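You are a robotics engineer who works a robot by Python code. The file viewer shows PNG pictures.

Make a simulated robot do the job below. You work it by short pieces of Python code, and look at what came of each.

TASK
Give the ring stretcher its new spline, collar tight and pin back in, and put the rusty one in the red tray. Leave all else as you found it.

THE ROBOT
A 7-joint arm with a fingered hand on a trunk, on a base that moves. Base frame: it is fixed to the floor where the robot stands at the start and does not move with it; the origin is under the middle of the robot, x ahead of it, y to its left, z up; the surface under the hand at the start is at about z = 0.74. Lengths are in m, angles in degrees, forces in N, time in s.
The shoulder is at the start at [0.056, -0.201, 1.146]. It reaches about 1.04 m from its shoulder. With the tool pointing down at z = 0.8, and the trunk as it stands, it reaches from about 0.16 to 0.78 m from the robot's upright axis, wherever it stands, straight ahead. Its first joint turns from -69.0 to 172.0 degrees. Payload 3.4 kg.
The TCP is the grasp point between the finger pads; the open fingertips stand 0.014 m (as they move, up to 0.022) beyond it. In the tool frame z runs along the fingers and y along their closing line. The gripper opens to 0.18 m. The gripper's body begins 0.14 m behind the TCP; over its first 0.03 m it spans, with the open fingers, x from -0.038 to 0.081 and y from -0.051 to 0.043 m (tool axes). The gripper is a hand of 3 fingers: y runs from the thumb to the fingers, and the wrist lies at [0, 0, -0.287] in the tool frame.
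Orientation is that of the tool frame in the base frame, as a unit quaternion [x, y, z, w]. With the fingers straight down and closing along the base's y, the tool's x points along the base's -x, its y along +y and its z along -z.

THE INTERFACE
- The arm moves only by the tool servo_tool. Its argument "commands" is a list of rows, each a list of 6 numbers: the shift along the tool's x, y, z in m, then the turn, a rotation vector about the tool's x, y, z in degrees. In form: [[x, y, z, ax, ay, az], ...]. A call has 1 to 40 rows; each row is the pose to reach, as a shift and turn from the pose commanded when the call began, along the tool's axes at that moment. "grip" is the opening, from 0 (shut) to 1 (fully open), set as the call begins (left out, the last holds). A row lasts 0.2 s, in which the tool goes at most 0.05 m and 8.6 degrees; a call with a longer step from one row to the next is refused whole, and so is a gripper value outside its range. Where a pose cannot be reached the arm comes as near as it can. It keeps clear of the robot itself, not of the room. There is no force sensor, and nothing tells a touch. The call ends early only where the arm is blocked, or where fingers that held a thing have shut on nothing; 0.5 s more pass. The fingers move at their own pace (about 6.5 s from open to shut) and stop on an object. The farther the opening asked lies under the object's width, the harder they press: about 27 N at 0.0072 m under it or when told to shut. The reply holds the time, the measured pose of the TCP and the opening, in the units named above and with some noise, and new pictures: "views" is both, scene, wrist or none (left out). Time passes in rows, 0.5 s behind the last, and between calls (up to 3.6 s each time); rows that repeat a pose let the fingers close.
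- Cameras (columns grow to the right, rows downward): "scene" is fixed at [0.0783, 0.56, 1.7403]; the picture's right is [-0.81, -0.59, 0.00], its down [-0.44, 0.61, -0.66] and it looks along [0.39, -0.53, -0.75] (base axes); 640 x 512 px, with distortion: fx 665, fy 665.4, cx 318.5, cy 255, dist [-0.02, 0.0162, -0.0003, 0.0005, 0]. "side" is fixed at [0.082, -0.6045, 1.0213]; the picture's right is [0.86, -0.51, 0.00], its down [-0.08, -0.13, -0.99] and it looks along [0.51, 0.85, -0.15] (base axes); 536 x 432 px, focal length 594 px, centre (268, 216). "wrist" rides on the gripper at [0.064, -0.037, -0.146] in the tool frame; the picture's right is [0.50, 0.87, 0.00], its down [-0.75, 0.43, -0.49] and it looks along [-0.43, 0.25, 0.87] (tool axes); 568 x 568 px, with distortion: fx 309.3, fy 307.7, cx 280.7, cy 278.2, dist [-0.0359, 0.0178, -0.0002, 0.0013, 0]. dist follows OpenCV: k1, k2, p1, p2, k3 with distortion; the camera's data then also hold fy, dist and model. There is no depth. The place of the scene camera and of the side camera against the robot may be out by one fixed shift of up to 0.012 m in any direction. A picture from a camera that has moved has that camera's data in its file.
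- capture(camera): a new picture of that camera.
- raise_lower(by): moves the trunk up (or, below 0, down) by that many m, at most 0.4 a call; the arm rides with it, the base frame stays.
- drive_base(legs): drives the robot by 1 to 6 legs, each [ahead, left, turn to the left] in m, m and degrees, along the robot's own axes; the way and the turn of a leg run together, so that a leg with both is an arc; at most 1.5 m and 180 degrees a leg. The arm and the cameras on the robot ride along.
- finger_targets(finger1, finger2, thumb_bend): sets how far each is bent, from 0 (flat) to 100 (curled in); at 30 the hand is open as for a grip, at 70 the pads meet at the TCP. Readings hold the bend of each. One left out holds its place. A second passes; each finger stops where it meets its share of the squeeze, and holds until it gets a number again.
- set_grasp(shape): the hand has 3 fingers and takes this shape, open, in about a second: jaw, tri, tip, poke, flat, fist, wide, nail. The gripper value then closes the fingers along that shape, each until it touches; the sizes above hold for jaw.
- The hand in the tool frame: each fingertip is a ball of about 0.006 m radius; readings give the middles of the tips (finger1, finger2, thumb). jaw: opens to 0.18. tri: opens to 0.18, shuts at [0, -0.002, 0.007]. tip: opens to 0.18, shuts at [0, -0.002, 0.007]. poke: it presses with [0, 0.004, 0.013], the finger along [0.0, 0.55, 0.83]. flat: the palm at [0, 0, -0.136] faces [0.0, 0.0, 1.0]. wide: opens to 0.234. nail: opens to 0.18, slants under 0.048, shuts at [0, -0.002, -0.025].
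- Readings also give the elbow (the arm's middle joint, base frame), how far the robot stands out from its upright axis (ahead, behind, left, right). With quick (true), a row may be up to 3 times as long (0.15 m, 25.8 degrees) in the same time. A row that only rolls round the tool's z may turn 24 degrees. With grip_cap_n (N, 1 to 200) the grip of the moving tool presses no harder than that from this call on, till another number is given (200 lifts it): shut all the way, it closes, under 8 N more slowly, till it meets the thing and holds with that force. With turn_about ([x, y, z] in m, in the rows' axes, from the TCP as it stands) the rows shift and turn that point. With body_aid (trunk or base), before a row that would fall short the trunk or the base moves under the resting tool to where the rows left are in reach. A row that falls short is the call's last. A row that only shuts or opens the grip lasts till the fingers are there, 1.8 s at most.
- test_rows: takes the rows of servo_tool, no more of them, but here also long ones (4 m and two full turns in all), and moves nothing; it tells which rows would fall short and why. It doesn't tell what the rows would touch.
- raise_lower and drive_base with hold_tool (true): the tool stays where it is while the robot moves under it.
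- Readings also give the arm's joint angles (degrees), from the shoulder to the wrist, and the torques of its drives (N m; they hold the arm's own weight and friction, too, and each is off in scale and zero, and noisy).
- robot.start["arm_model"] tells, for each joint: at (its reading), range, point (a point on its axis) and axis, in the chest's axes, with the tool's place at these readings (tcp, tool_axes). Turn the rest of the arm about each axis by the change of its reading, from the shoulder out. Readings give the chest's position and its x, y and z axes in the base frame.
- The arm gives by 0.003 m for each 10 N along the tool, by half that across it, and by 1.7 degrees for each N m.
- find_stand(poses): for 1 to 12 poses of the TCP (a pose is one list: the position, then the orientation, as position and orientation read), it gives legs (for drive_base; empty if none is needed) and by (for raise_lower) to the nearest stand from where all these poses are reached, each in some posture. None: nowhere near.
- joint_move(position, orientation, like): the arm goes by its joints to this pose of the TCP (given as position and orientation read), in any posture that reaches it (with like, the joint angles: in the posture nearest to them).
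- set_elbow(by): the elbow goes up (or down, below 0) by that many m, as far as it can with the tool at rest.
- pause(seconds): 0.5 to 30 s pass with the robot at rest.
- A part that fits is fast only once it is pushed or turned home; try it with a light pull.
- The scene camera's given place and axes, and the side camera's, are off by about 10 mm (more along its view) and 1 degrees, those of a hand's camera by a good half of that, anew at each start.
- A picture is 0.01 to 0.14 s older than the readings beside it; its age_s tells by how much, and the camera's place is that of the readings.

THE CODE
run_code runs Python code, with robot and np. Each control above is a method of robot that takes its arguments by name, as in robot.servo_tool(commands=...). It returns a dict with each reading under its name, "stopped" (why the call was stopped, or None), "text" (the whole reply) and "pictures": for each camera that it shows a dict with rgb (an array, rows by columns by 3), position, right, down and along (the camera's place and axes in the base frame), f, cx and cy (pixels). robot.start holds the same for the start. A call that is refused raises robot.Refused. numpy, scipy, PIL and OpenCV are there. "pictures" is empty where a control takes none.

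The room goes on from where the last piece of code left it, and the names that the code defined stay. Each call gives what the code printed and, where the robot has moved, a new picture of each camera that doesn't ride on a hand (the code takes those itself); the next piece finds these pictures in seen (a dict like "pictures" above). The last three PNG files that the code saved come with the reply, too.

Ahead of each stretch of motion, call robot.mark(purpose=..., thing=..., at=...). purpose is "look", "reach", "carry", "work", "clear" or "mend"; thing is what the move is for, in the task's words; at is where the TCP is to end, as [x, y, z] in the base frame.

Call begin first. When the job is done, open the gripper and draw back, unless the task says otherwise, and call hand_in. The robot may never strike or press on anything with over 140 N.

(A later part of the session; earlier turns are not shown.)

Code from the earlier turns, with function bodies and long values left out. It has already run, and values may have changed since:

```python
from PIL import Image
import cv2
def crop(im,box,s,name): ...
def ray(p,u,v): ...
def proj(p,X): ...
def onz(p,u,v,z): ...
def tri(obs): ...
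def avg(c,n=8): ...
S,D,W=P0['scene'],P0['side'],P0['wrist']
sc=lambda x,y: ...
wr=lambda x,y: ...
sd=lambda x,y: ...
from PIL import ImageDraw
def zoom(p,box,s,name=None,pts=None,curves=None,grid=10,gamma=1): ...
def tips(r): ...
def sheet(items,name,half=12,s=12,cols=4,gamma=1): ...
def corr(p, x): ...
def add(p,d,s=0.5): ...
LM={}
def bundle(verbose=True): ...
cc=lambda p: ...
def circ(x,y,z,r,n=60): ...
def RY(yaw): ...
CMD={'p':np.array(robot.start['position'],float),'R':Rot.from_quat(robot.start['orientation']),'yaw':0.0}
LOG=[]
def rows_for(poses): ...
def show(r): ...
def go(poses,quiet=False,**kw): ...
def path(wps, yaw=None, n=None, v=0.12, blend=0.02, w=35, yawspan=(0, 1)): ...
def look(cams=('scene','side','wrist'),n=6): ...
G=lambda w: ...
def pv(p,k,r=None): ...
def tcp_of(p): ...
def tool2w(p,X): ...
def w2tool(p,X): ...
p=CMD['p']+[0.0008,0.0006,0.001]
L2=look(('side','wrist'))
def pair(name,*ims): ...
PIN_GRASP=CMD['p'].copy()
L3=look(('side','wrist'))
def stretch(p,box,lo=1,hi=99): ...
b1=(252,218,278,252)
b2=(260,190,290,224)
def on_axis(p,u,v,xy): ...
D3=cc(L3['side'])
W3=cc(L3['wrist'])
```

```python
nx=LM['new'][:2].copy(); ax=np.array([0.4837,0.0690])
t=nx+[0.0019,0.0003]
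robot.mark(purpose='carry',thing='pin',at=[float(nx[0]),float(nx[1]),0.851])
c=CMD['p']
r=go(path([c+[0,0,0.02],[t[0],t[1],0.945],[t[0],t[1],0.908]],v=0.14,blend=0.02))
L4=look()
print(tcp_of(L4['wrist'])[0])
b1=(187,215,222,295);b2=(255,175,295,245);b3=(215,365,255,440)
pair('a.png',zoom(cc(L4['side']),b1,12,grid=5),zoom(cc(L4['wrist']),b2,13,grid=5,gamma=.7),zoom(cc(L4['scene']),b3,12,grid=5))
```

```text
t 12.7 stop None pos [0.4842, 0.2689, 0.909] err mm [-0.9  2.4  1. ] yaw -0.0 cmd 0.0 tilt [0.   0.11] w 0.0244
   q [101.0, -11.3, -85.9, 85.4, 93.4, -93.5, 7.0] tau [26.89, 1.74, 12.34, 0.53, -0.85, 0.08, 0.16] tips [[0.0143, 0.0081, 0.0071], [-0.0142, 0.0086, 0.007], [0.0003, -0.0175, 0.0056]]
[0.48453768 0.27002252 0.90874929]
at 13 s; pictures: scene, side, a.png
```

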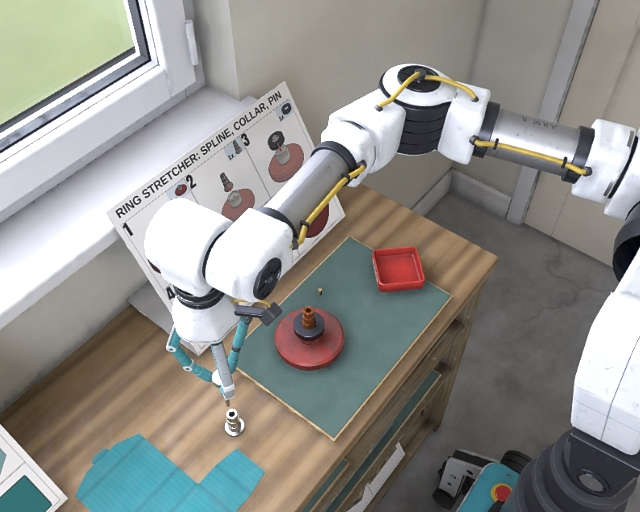

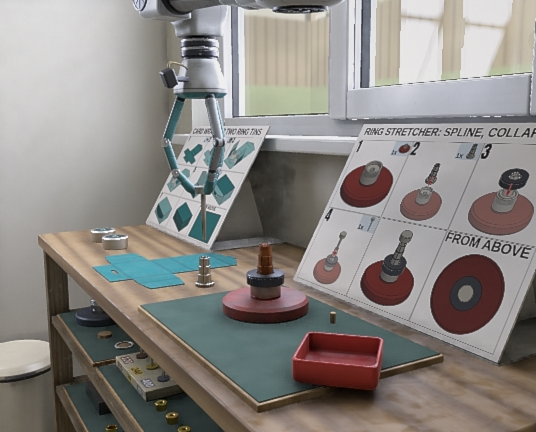

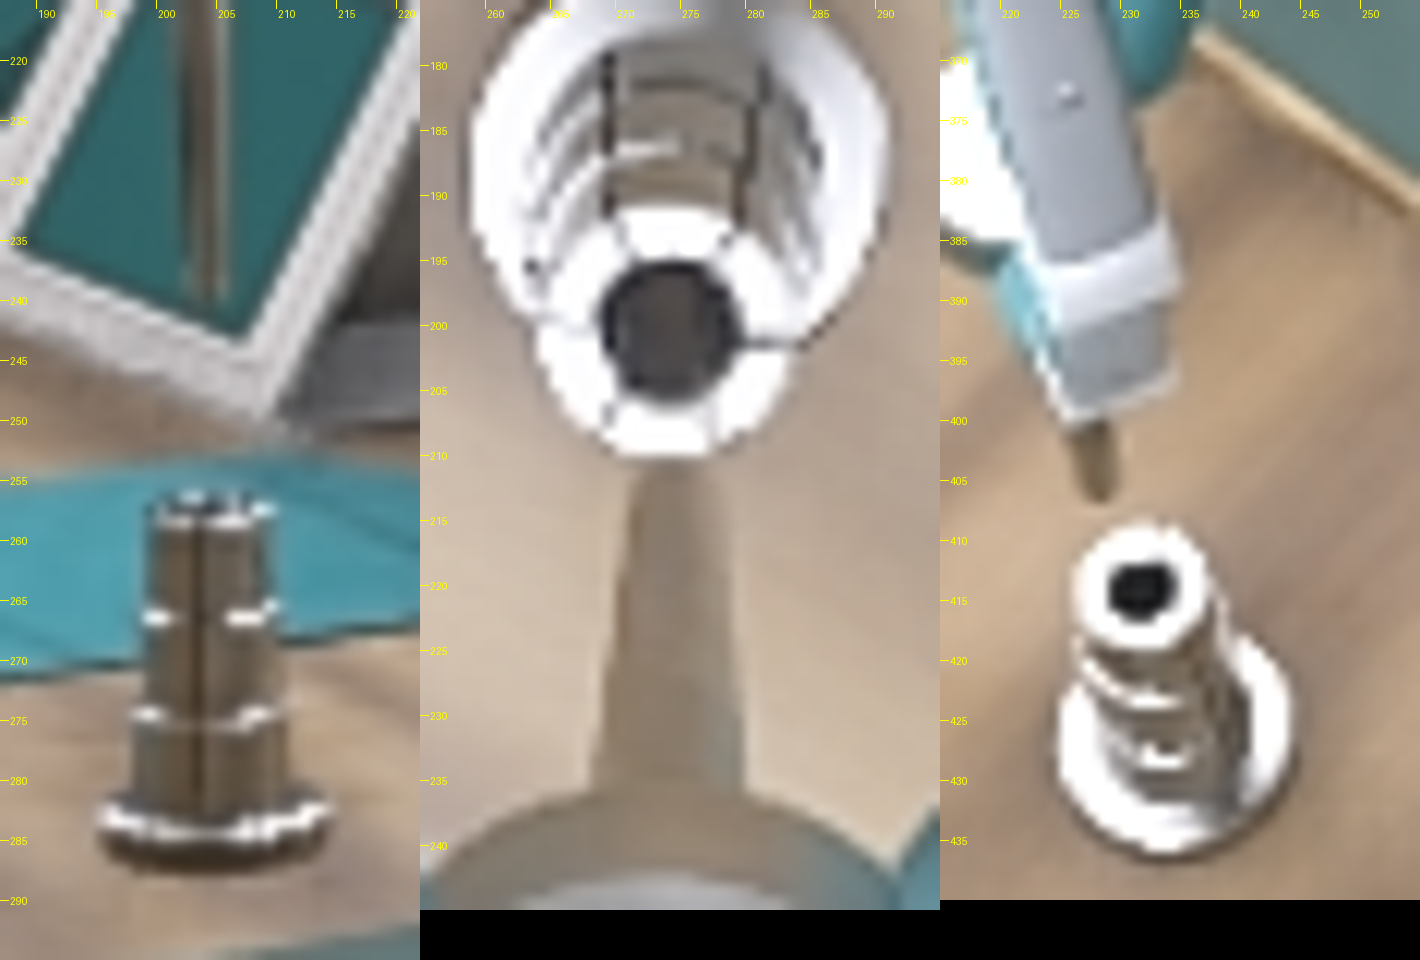

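```python
S4,D4,W4=[cc(L4[c]) for c in ['scene','side','wrist']]
print('tip',tri([(D4,204.0,240.2),(W4,274.2,213),(S4,228.2,405.6)]))
print('bore',tri([(D4,204.3,257.5),(W4,274.2,200.4),(S4,231.8,414)]))
print(onz(W4,274.2,213,0.8185),onz(W4,274.2,200.4,0.7892),onz(W4,274.6,265.6,0.9085))
tp=onz(W4,274.2,213,0.8185); hd=onz(W4,274.6,265.6,0.9085)
b2=(258,195,290,245)
cv=[circ(*tp,0.0028,30),circ(*(tp*.5+hd*.5),0.0037,30)]
pair('a.png',zoom(stretch(W4,b2),b2,18,grid=5,curves=cv),zoom(W3,b2,18,grid=5,gamma=.6),zoom(S4,(220,395,240,425),24,curves=cv,grid=5))
```

```text
tip (array([0.4846669 , 0.26828572, 0.8180548 ]), [0.0002, 0.0003, 0.0003])
bore (array([0.48328402, 0.26660878, 0.78912136]), [0.0003, 0.0006, 0.0005])
[0.48462046 0.2684967  0.8185    ] [0.48320528 0.26719604 0.7892    ] [0.48366452 0.26977382 0.9085    ]
at 13 s; pictures: a.png
```

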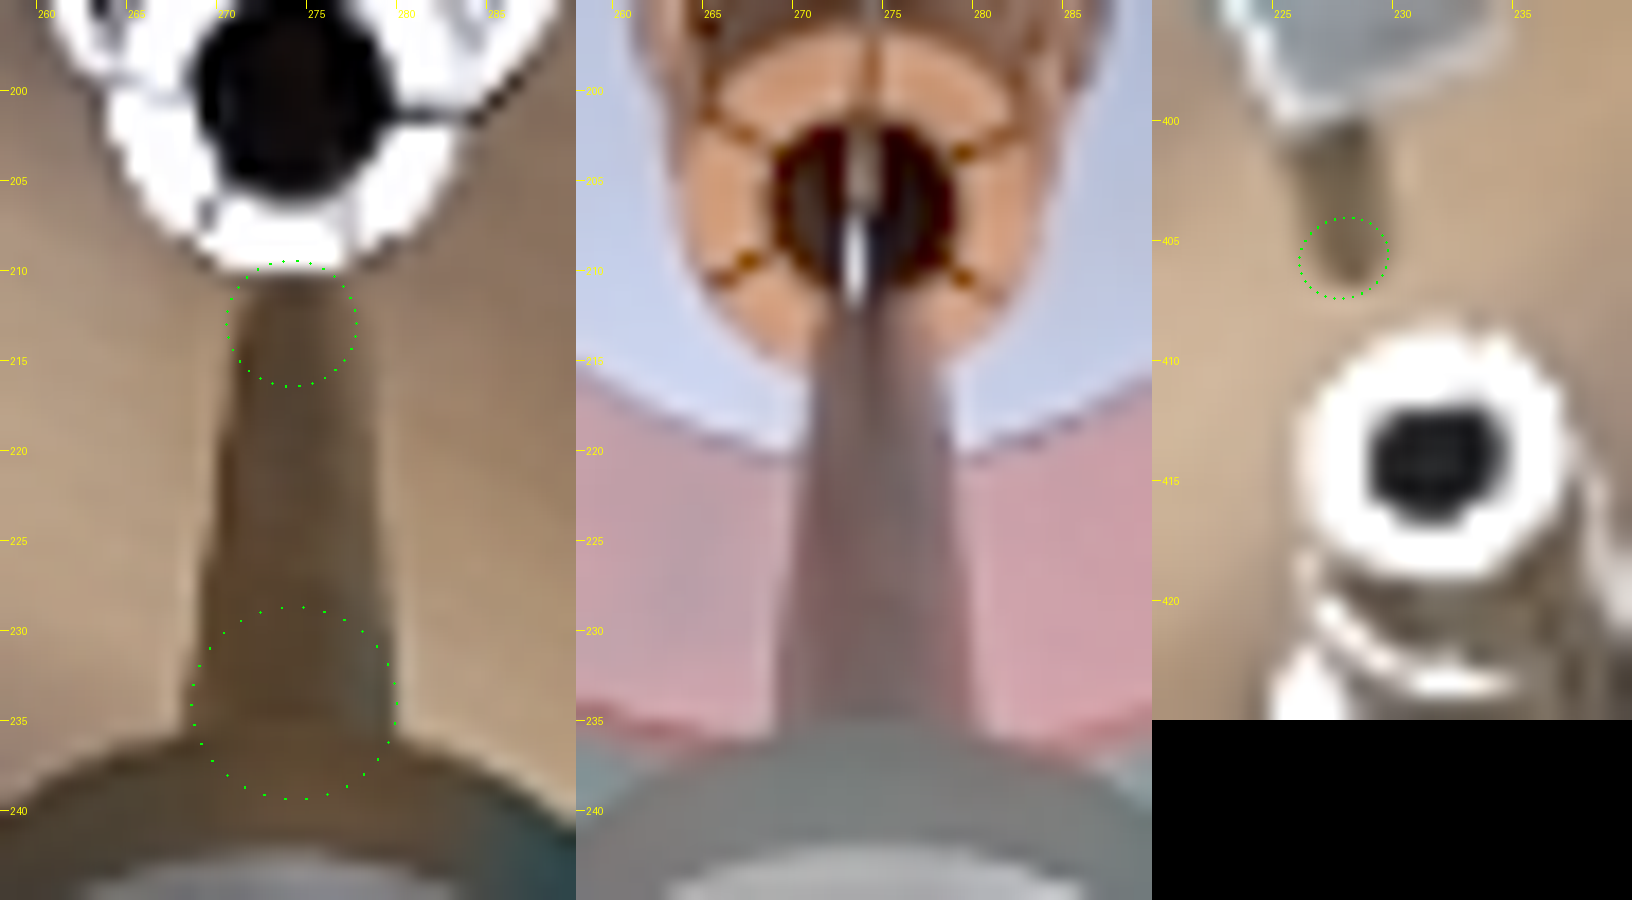

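```python
r=go(path([CMD['p']+[-0.0013,-0.0016,-0.026]],n=5))
L5=look()
print(tcp_of(L5['wrist'])[0])
b1=(187,225,222,295);b2=(255,185,295,245);b3=(215,385,255,440)
pair('a.png',zoom(cc(L5['side']),b1,12,grid=5),zoom(cc(L5['wrist']),b2,14,grid=5,gamma=.7),zoom(cc(L5['scene']),b3,12,grid=5))
```

```text
t 14.1 stop None pos [0.4813, 0.2665, 0.8847] err mm [-2.5  1.6  2.7] yaw -0.0 cmd 0.0 tilt [0.   0.23] w 0.0244
   q [99.6, -10.5, -88.3, 87.1, 92.3, -91.2, 7.7] tau [26.2, 0.49, 12.2, 0.06, -0.93, 0.05, 0.05] tips [[0.0143, 0.0081, 0.0071], [-0.0142, 0.0086, 0.007], [0.0003, -0.0175, 0.0056]]
[0.48223782 0.26562401 0.88333837]
at 14 s; pictures: scene, side, a.png
```

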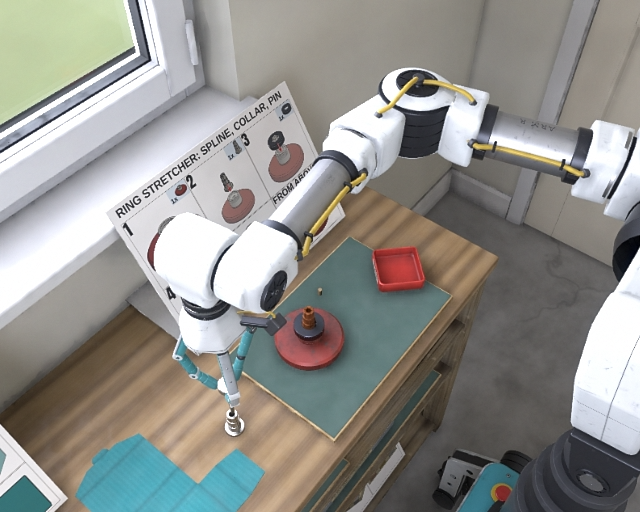

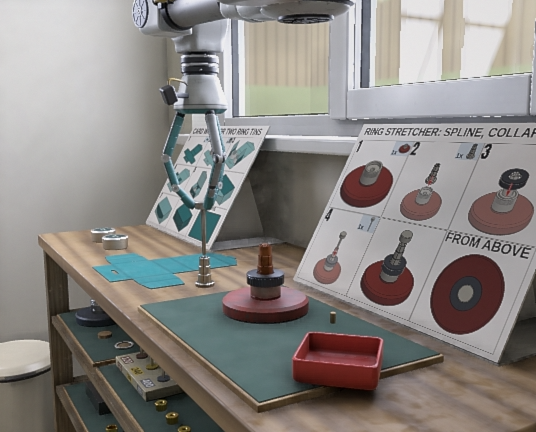

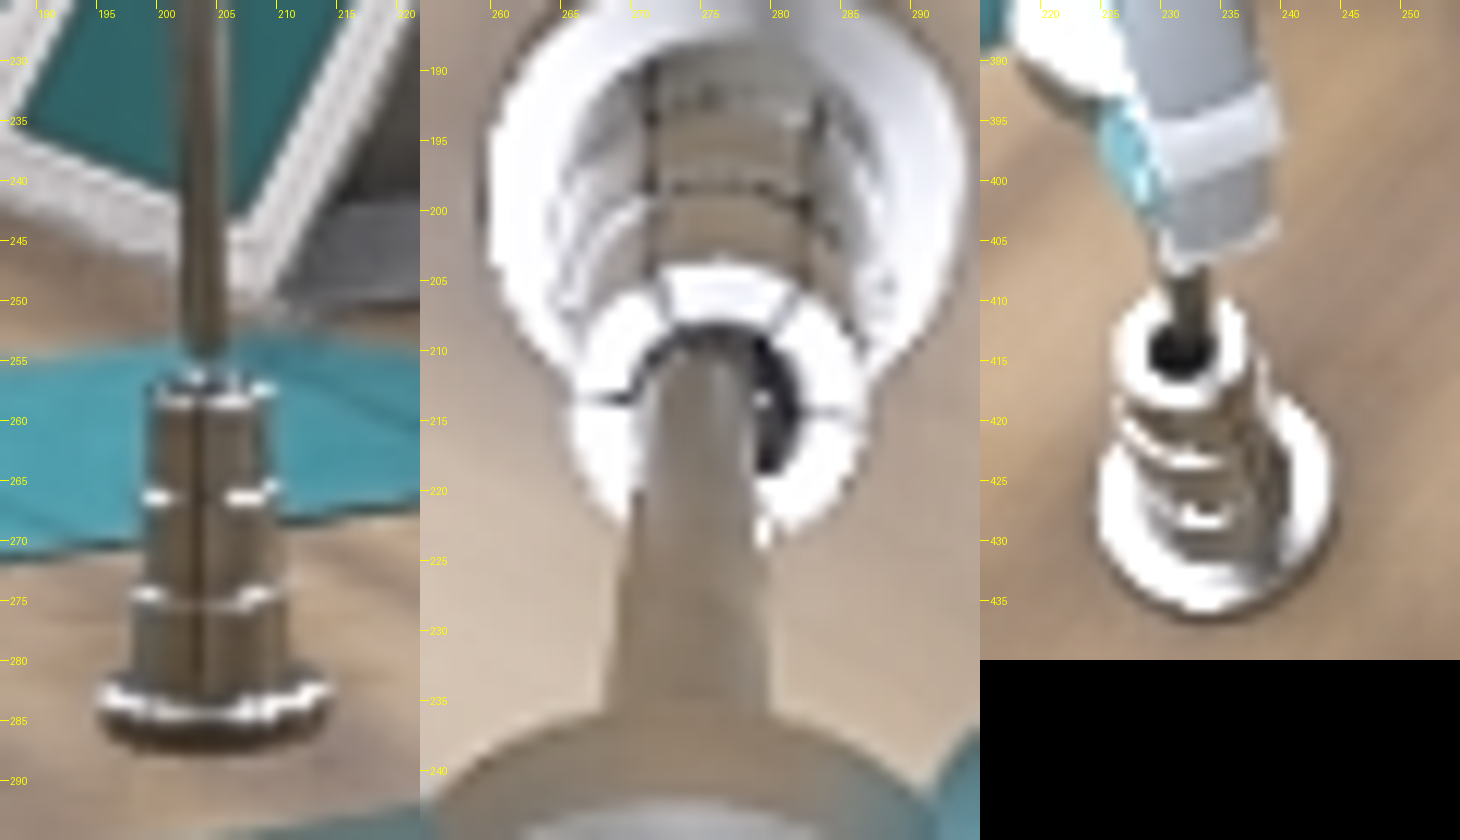

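```python
L5=look()
print(tcp_of(L5['wrist'])[0])
pair('a.png',zoom(cc(L5['side']),b1,12,grid=5),zoom(cc(L5['wrist']),b2,14,grid=5,gamma=.7),zoom(cc(L5['scene']),b3,12,grid=5))
W5=cc(L5['wrist'])
print(onz(W5,274.4,213.3,0.7935),onz(W5,276,213.7,0.7892))
print(LOG[-1]['text']);print(LOG[-2]['text'])
```

```text
[0.48223782 0.26562401 0.88333837]
[0.48221552 0.2644745  0.7935    ] [0.4831008  0.26634976 0.7892    ]
t: 14.1
position: [0.4813, 0.2665, 0.8847]
orientation: [0.0, 1.0, 0.002, 0.0]
grip_width: 0.0244
shape: jaw
bend: [66.0, 66.0, 64.0]
fingertips: [[0.0143, 0.0081, 0.0071], [-0.0142, 0.0086, 0.007], [0.0003, -0.0175, 0.0056]]
joint angles: [99.6, -10.5, -88.3, 87.1, 92.3, -91.2, 7.7]
joint torques: [26.2, 0.49, 12.2, 0.06, -0.93, 0.05, 0.05]
elbow: [0.4255, -0.1013, 1.1637]
joints allow a turn about the tool's z of: [160.0, -170.0]
trunk travel left (down, up): [-0.254, 0.289]
robot x, y, heading: [0.0012, -0.0017, 0.1]
stands out: [0.546, 0.256, 0.309, 0.27]
chest position: [0.0401, -0.0007, 1.1465]
chest axes: [[0.9923, 0.0001, -0.1238], [0.0, 1.0, 0.0004], [0.1238, -0.0004, 0.9923]]
t: 12.7
position: [0.4842, 0.2689, 0.909]
orientation: [0.0, 1.0, 0.001, 0.0]
grip_width: 0.0244
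shape: jaw
bend: [66.0, 66.0, 64.0]
fingertips: [[0.0143, 0.0081, 0.0071], [-0.0142, 0.0086, 0.007], [0.0003, -0.0175, 0.0056]]
joint angles: [101.0, -11.3, -85.9, 85.4, 93.4, -93.5, 7.0]
joint torques: [26.89, 1.74, 12.34, 0.53, -0.85, 0.08, 0.16]
elbow: [0.4277, -0.0904, 1.1743]
joints allow a turn about the tool's z of: [180.0, -170.0]
trunk travel left (down, up): [-0.254, 0.289]
robot x, y, heading: [0.0012, -0.0017, 0.1]
stands out: [0.548, 0.256, 0.313, 0.271]
chest position: [0.04, -0.0005, 1.1467]
chest axes: [[0.9923, 0.0001, -0.1235], [-0.0001, 1.0, 0.0003], [0.1235, -0.0003, 0.9923]]
at 14 s; pictures: a.png
```

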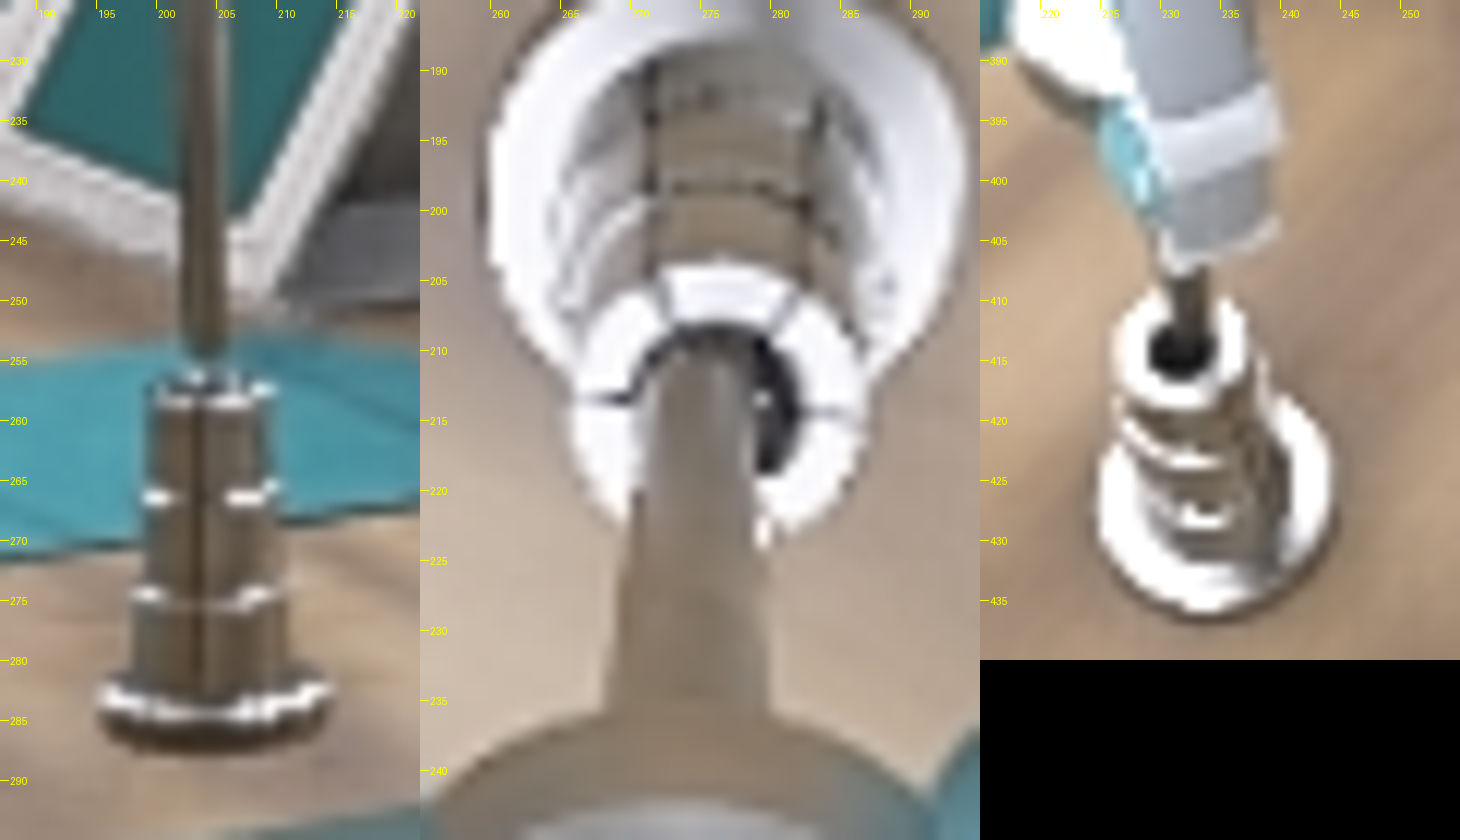

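```python
r=go(path([CMD['p']+[0.0006,0.0013,-0.002]],n=3))
L5=look()
print(tcp_of(L5['wrist'])[0])
pair('a.png',zoom(cc(L5['side']),b1,12,grid=5),zoom(cc(L5['wrist']),b2,14,grid=5,gamma=.7),zoom(cc(L5['scene']),b3,12,grid=5))
```

```text
t 15.1 stop None pos [0.4834, 0.2677, 0.882] err mm [-1.   1.5  2. ] yaw -0.0 cmd 0.0 tilt [0.   0.11] w 0.0247
   q [99.4, -10.8, -88.5, 86.6, 92.1, -91.1, 7.5] tau [26.34, 0.63, 12.47, -0.01, -0.82, 0.02, 0.03] tips [[0.0142, 0.0078, 0.0072], [-0.0142, 0.0086, 0.007], [0.0003, -0.0175, 0.0056]]
[0.48316612 0.26790725 0.88172084]
at 15 s; pictures: scene, side, a.png
```

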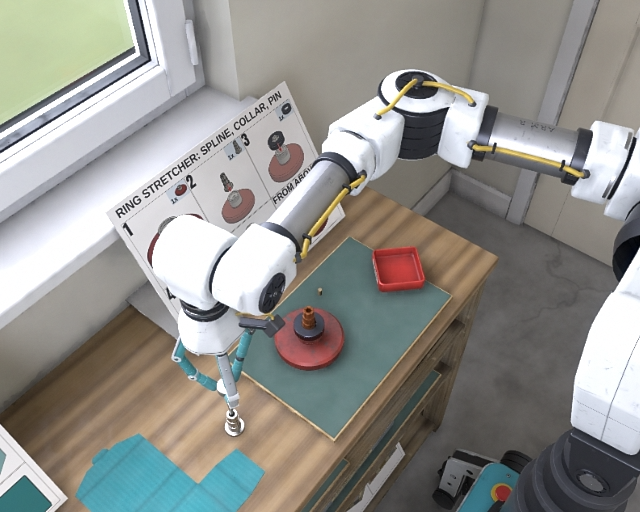

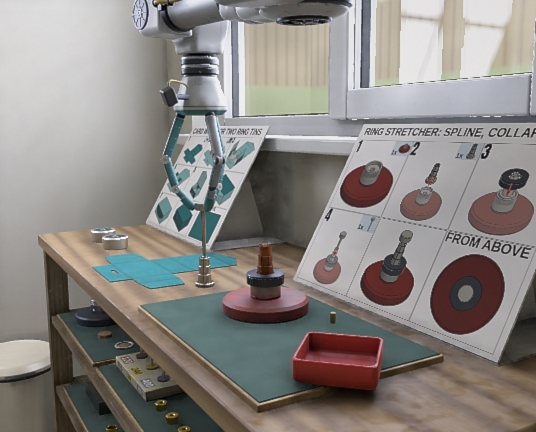

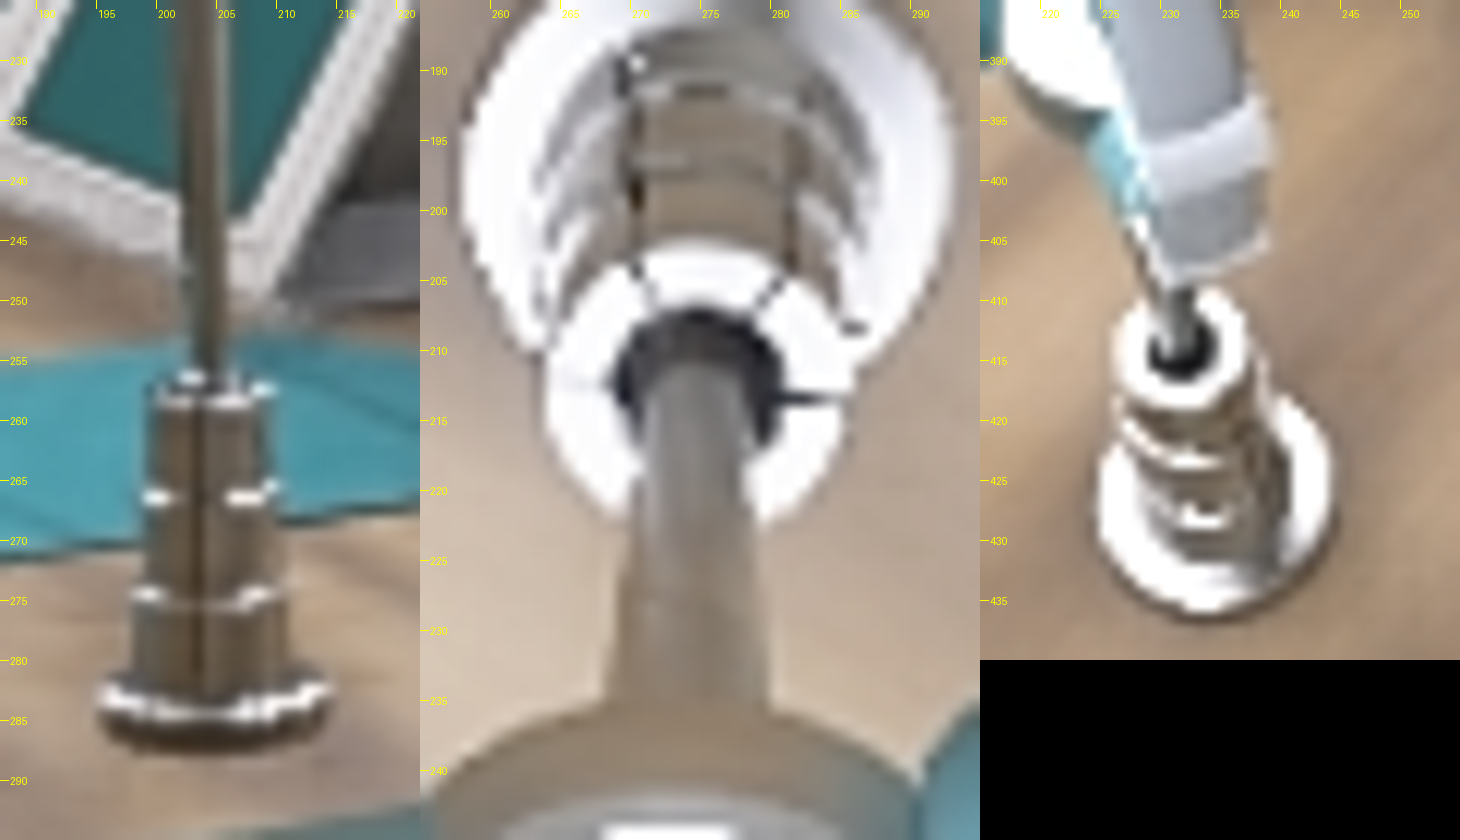

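```python
r=go(path([CMD['p']+[0.0003,-0.0002,-0.0485]],n=12))
L6=look()
print(tcp_of(L6['wrist'])[0])
b1=(182,215,227,295);b2=(245,185,305,295);b3=(210,385,260,445)
pair('a.png',zoom(cc(L6['side']),b1,11,grid=5),zoom(cc(L6['wrist']),b2,8,grid=5,gamma=.7),zoom(cc(L6['scene']),b3,10,grid=5))
```

```text
t 18.0 stop None pos [0.485, 0.2683, 0.8328] err mm [0.3 2.3 1.3] yaw -0.0 cmd 0.0 tilt [0.   0.23] w 0.0247
   q [95.3, -10.8, -92.0, 86.5, 88.3, -88.1, 7.5] tau [25.89, 0.21, 12.66, 0.72, -0.86, 0.0, 0.17] tips [[0.0142, 0.0078, 0.0072], [-0.0142, 0.0086, 0.007], [0.0003, -0.0175, 0.0056]]
[0.48381346 0.26736761 0.83186913]
at 18 s; pictures: scene, side, a.png
```

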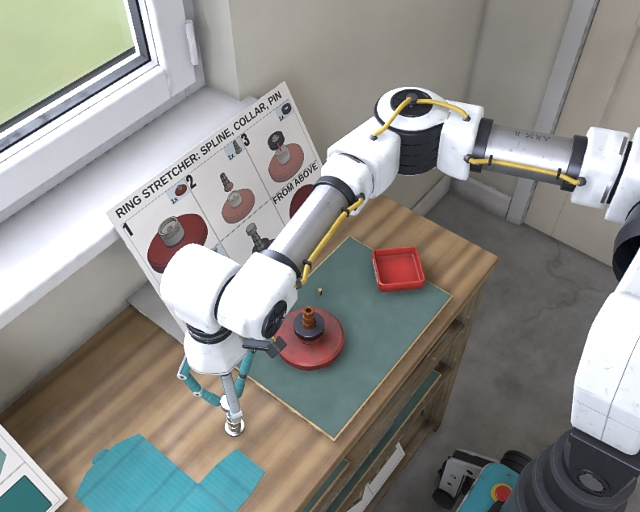

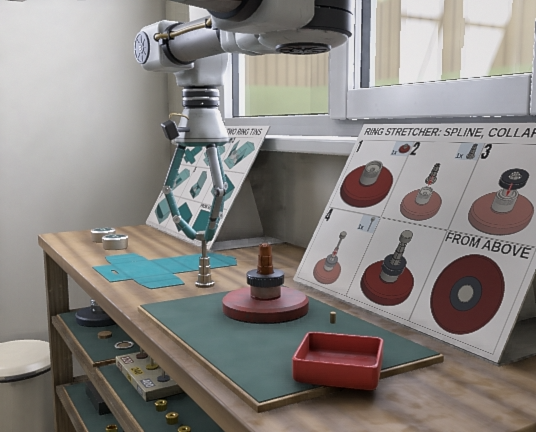

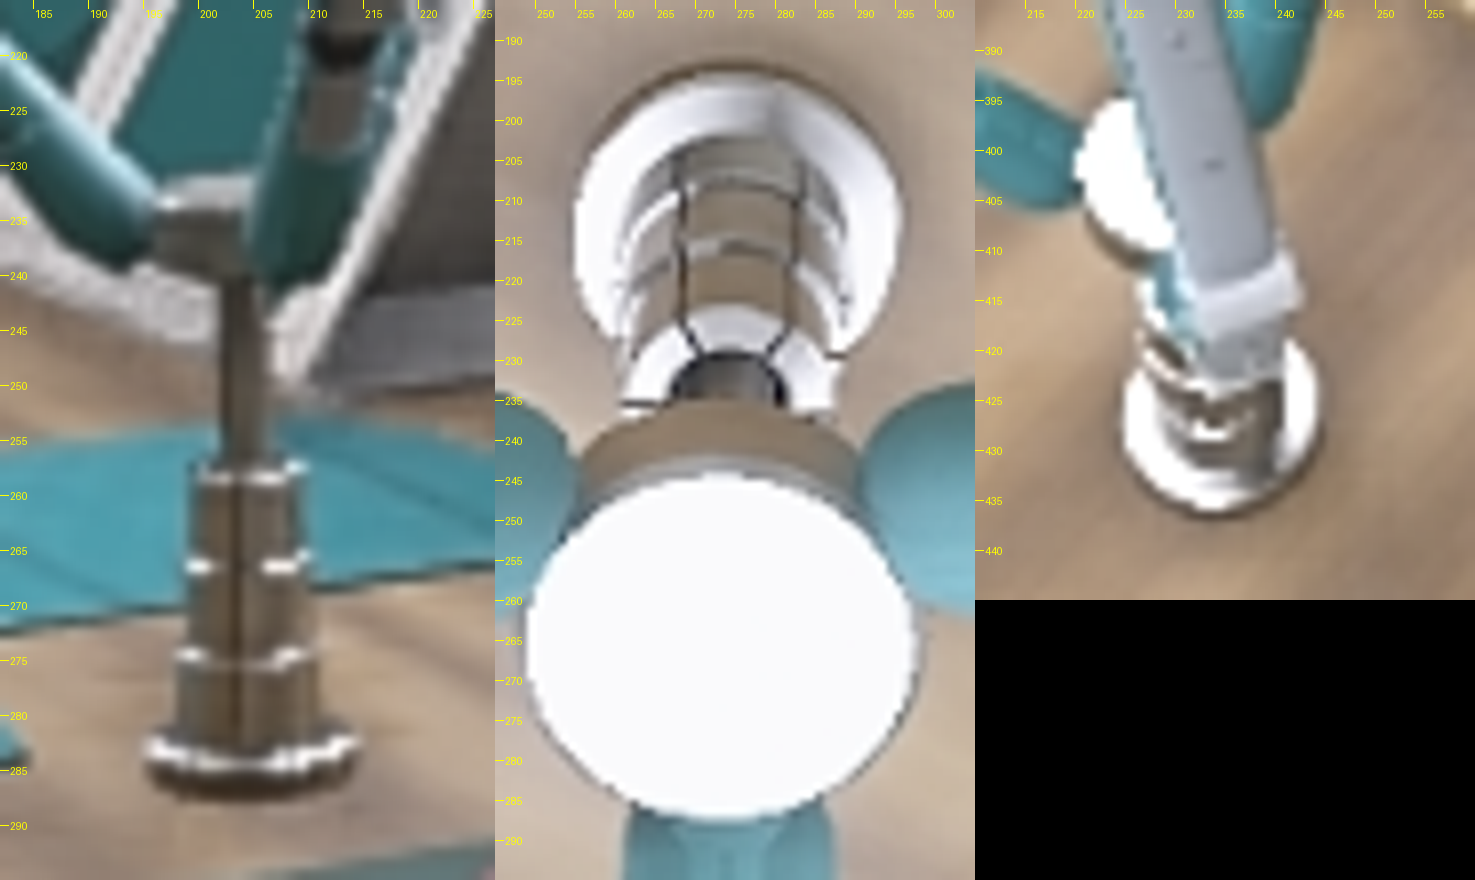

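```python
PARK1=CMD['p'].copy()
robot.mark(purpose='clear',thing='pin',at=[float(v) for v in PARK1+[0,0,0.04]])
r=go([(PARK1,0)],grip=G(0.04))
robot.mark(purpose='reach',thing='collar',at=[float(ax[0]),float(ax[1]),0.806])
t=ax+[0.0013,-0.0005]
ps=path([PARK1+[0,0,0.055],[t[0],t[1],0.888],[t[0],t[1],0.805]],yaw=-150,n=30,blend=0.035,yawspan=(0.1,0.93))
r=go(ps,grip=G(0.072))
L7=look()
W7=cc(L7['wrist']);T7=tips(r)
print(tcp_of(L7['wrist'])[0])
pair('a.png',zoom(cc(L7['side']),(185,215,325,330),6,pts=T7,gamma=.8),zoom(W7,(165,140,385,360),3.3,curves=[circ(*ax,0.8045,0.0255)],pts=T7))
```

```text
t 19.2 stop None pos [0.485, 0.2682, 0.8331] err mm [0.3 2.2 1.6] yaw -0.0 cmd 0 tilt [0.   0.23] w 0.0403
   q [95.4, -10.8, -92.0, 86.5, 88.3, -88.1, 7.5] tau [26.88, -0.22, 12.14, 0.43, -0.8, -0.08, 0.13] tips [[0.0217, 0.0126, 0.0066], [-0.0224, 0.0133, 0.0066], [-0.0005, -0.0267, 0.0071]]
t 26.3 stop None pos [0.4843, 0.0686, 0.8067] err mm [-0.7  0.1  1.7] yaw -150.0 cmd -150.0 tilt [-0.22 -0.06] w 0.0726
   q [95.0, 18.4, -95.9, 115.8, 85.6, -85.0, 157.7] tau [27.32, 0.91, 12.66, 0.59, -0.7, -0.02, 0.09] tips [[0.036, 0.0205, 0.0066], [-0.0364, 0.0211, 0.0068], [0.0002, -0.0433, 0.0076]]
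[0.48277415 0.06993009 0.80506977]
at 26 s; pictures: scene, side, a.png
```

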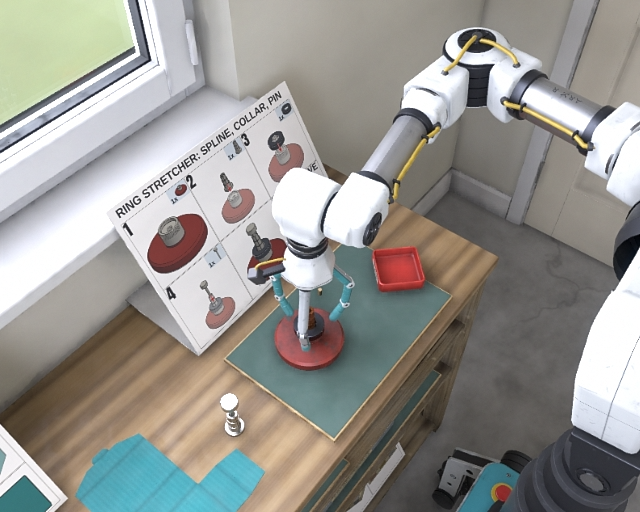

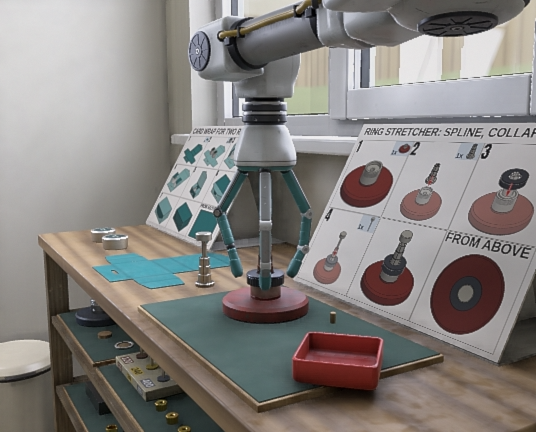

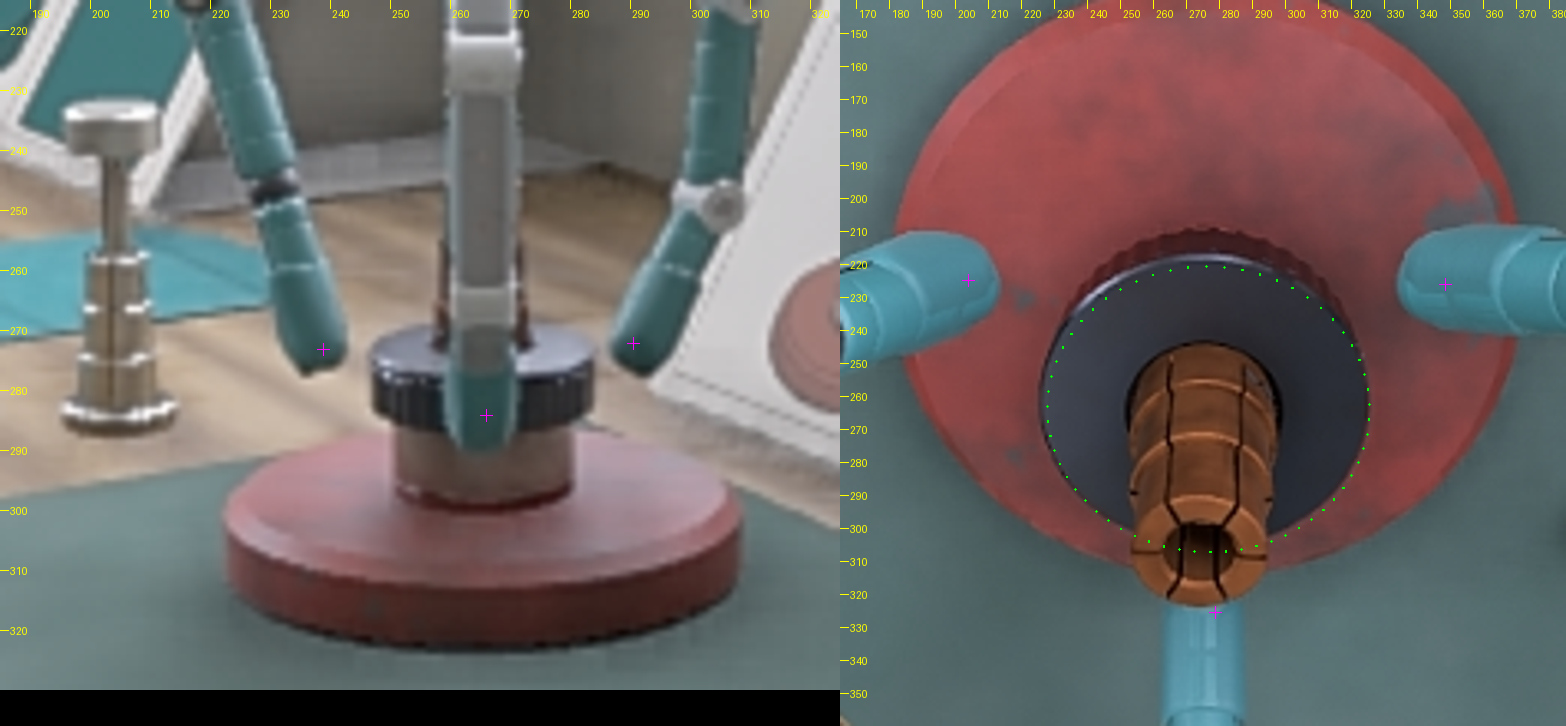

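```python
def rect(p,c,z,half=0.07,n=560,gamma=.8):
    g=(np.arange(n)+.5)/n*2*half-half
    X=np.stack([c[0]-g[:,None]+0*g[None,:],c[1]-g[None,:]+0*g[:,None],np.full((n,n),z)],-1).reshape(-1,3)  # up=+x, left=+y
    uv=(proj(p,X)-.5).reshape(n,n,2).astype(np.float32)
    im=cv2.remap(p['rgb'],uv[...,0],uv[...,1],cv2.INTER_CUBIC)
    a=Image.fromarray((255*(im/255.)**gamma).astype(np.uint8)); d=ImageDraw.Draw(a)
    d.line([(n/2-6,n/2),(n/2+6,n/2)],fill='lime');d.line([(n/2,n/2-6),(n/2,n/2+6)],fill='lime')
    return a
print(w2tool(L7['wrist'],onz(W7,275.2,264.5,0.8045)))
robot.mark(purpose='work',thing='collar',at=[float(ax[0]),float(ax[1]),0.806])
COL=CMD['p']+[0,0,-0.0003]
r=go([(COL,-150)]*6,grip=0,grip_cap_n=27)
L8=look(('side','wrist'))
r=go(path([COL+[0,0,0.0002]],yaw=-110,n=8))
L9=look()
pair('a.png',rect(cc(L8['wrist']),ax,0.769),rect(cc(L9['wrist']),ax,0.769))
b=(215,230,315,330)
pair('b.png',zoom(cc(L8['side']),b,7,gamma=.7),zoom(cc(L9['side']),b,7,gamma=.7))
b=(205,195,345,335)
pair('c.png',zoom(cc(L8['wrist']),b,5,gamma=.7),zoom(cc(L9['wrist']),b,5,gamma=.7))
```

```text
[ 0.00144698 -0.00021775  0.00056714]
t 29.0 stop None pos [0.4847, 0.0695, 0.8045] err mm [-0.3  1.  -0.2] yaw -150.0 cmd -150 tilt [-0.08 -0.14] w 0.0485
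   q [95.6, 18.3, -96.7, 115.9, 85.6, -84.3, 157.9] tau [28.03, 1.68, 12.68, 0.75, -0.67, -0.72, 0.08] tips [[0.0263, 0.015, 0.0073], [-0.0241, 0.0139, 0.0074], [-0.0002, -0.0279, 0.007]]
t 31.7 stop None pos [0.4844, 0.069, 0.8049] err mm [-0.6  0.5 -0. ] yaw -110.2 cmd -110.0 tilt [ 0.16 -0.03] w 0.0484
   q [96.3, 18.2, -97.4, 116.1, 85.9, -83.7, 118.4] tau [29.24, 1.27, 14.49, 1.3, -0.74, -0.54, 0.13] tips [[0.0263, 0.015, 0.0073], [-0.024, 0.0153, 0.0073], [-0.0002, -0.0279, 0.007]]
at 32 s; pictures: scene, side, a.png, b.png, c.png
```

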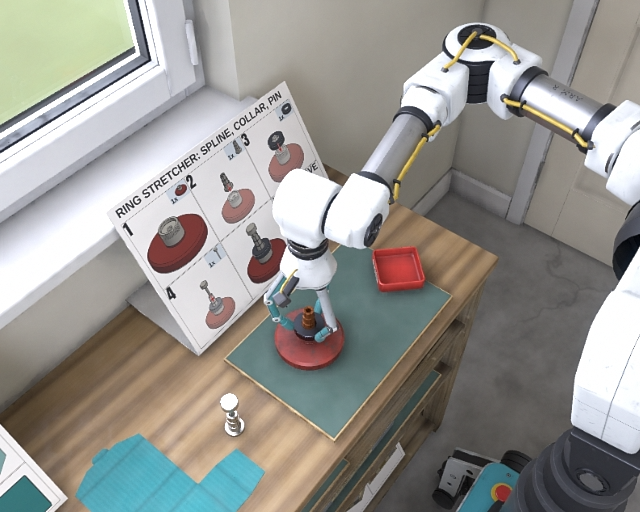

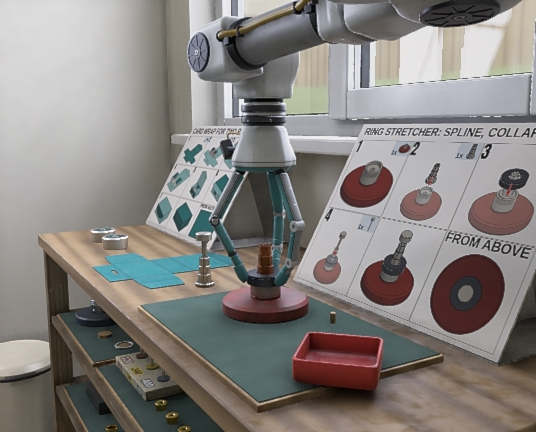

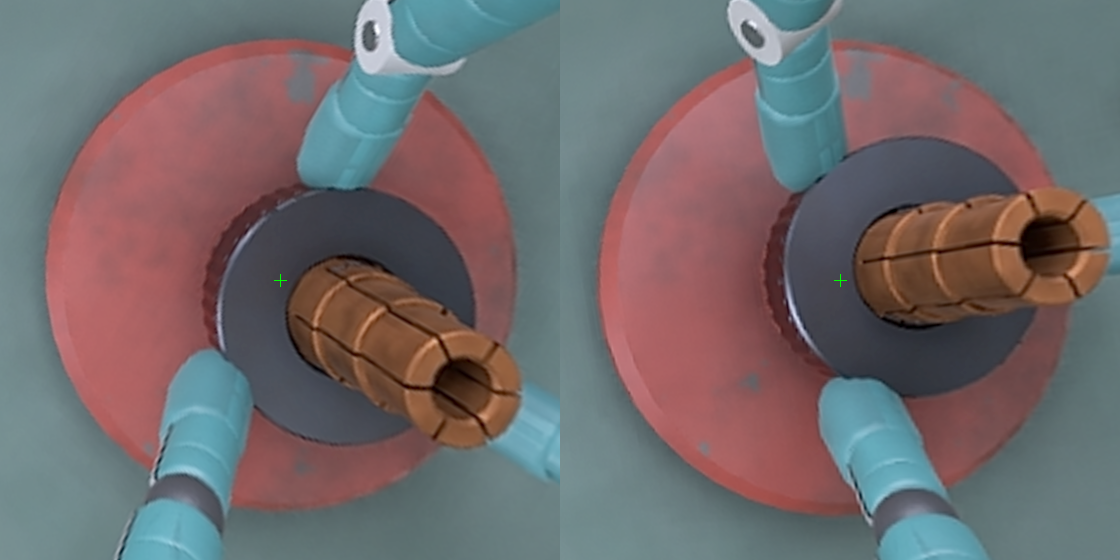

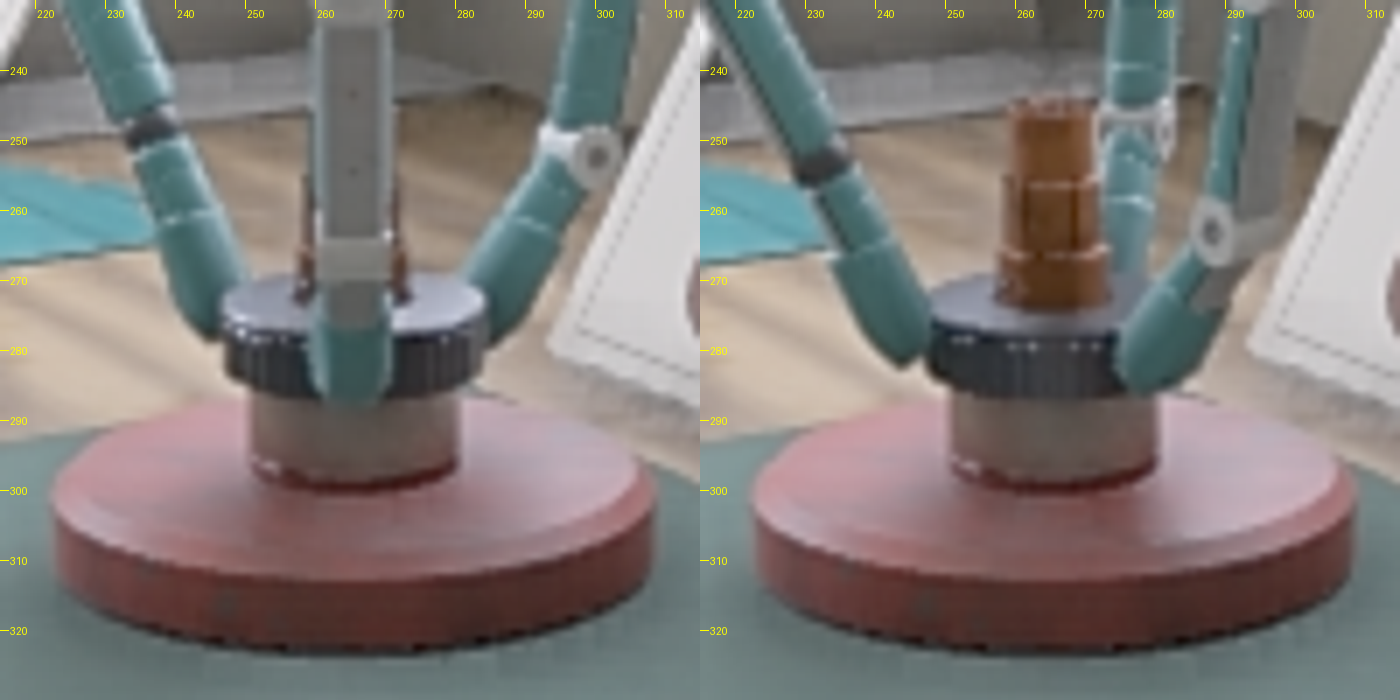

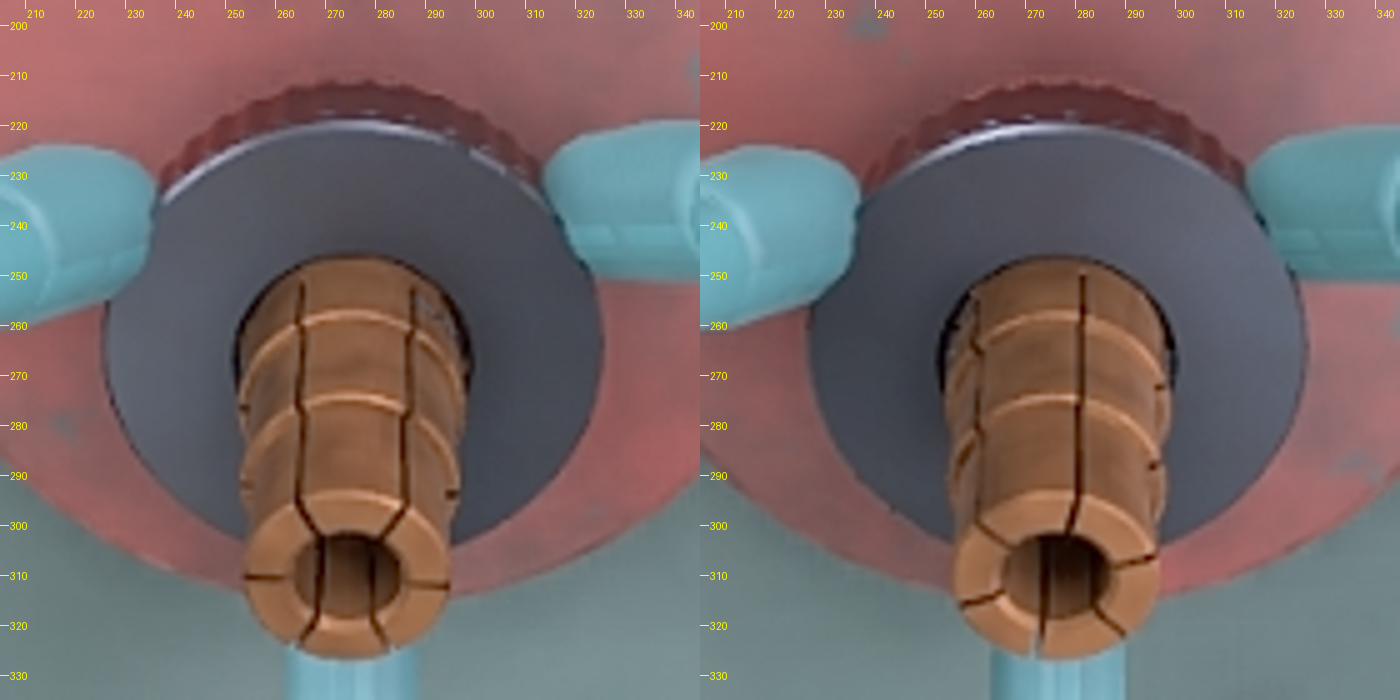

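```python
def rows_for(poses):
    out=[]
    for p,yaw in poses:
        d=CMD['R'].inv().apply(np.array(p)-CMD['p'])
        out.append([float(v) for v in d]+[0.0,0.0,float(CMD['yaw']-yaw)])
    return out
def spin(yaw,dz=0,step=8.4,dxy=(0,0)):
    y0=CMD['yaw']; tot=abs(yaw-y0)
    n=int(np.ceil(tot/step))+2
    wgt=np.ones(n); wgt[0]=wgt[-1]=0.33; wgt[1]=wgt[-2]=0.67
    e=np.cumsum(wgt)/wgt.sum()
    return [(CMD['p']+np.array([dxy[0],dxy[1],dz])*k,y0+(yaw-y0)*k) for k in e]
r=go(spin(172,dz=0.0022))
L10=look()
pair('a.png',rect(cc(L9['wrist']),ax,0.769),rect(cc(L10['wrist']),ax,0.769))
b=(235,235,295,310)
pair('b.png',zoom(cc(D),b,8,gamma=.7),zoom(cc(L9['side']),b,8,gamma=.7),zoom(cc(L10['side']),b,8,gamma=.7))
b=(205,195,345,335)
pair('c.png',zoom(cc(L9['wrist']),b,5,gamma=.7),zoom(cc(L10['wrist']),b,5,gamma=.7))
```

```text
t 39.5 stop None pos [0.4848, 0.0694, 0.8056] err mm [-0.2  0.9 -1.5] yaw 172.1 cmd 172.0 tilt [-0.23  0.02] w 0.0484
   q [99.7, 17.7, -100.7, 115.8, 88.1, -80.1, -164.1] tau [30.59, 1.67, 15.83, -0.1, -1.01, -0.56, 0.02] tips [[0.0254, 0.0166, 0.0075], [-0.0245, 0.0155, 0.0072], [-0.0002, -0.0279, 0.007]]
at 39 s; pictures: scene, side, a.png, b.png, c.png
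```

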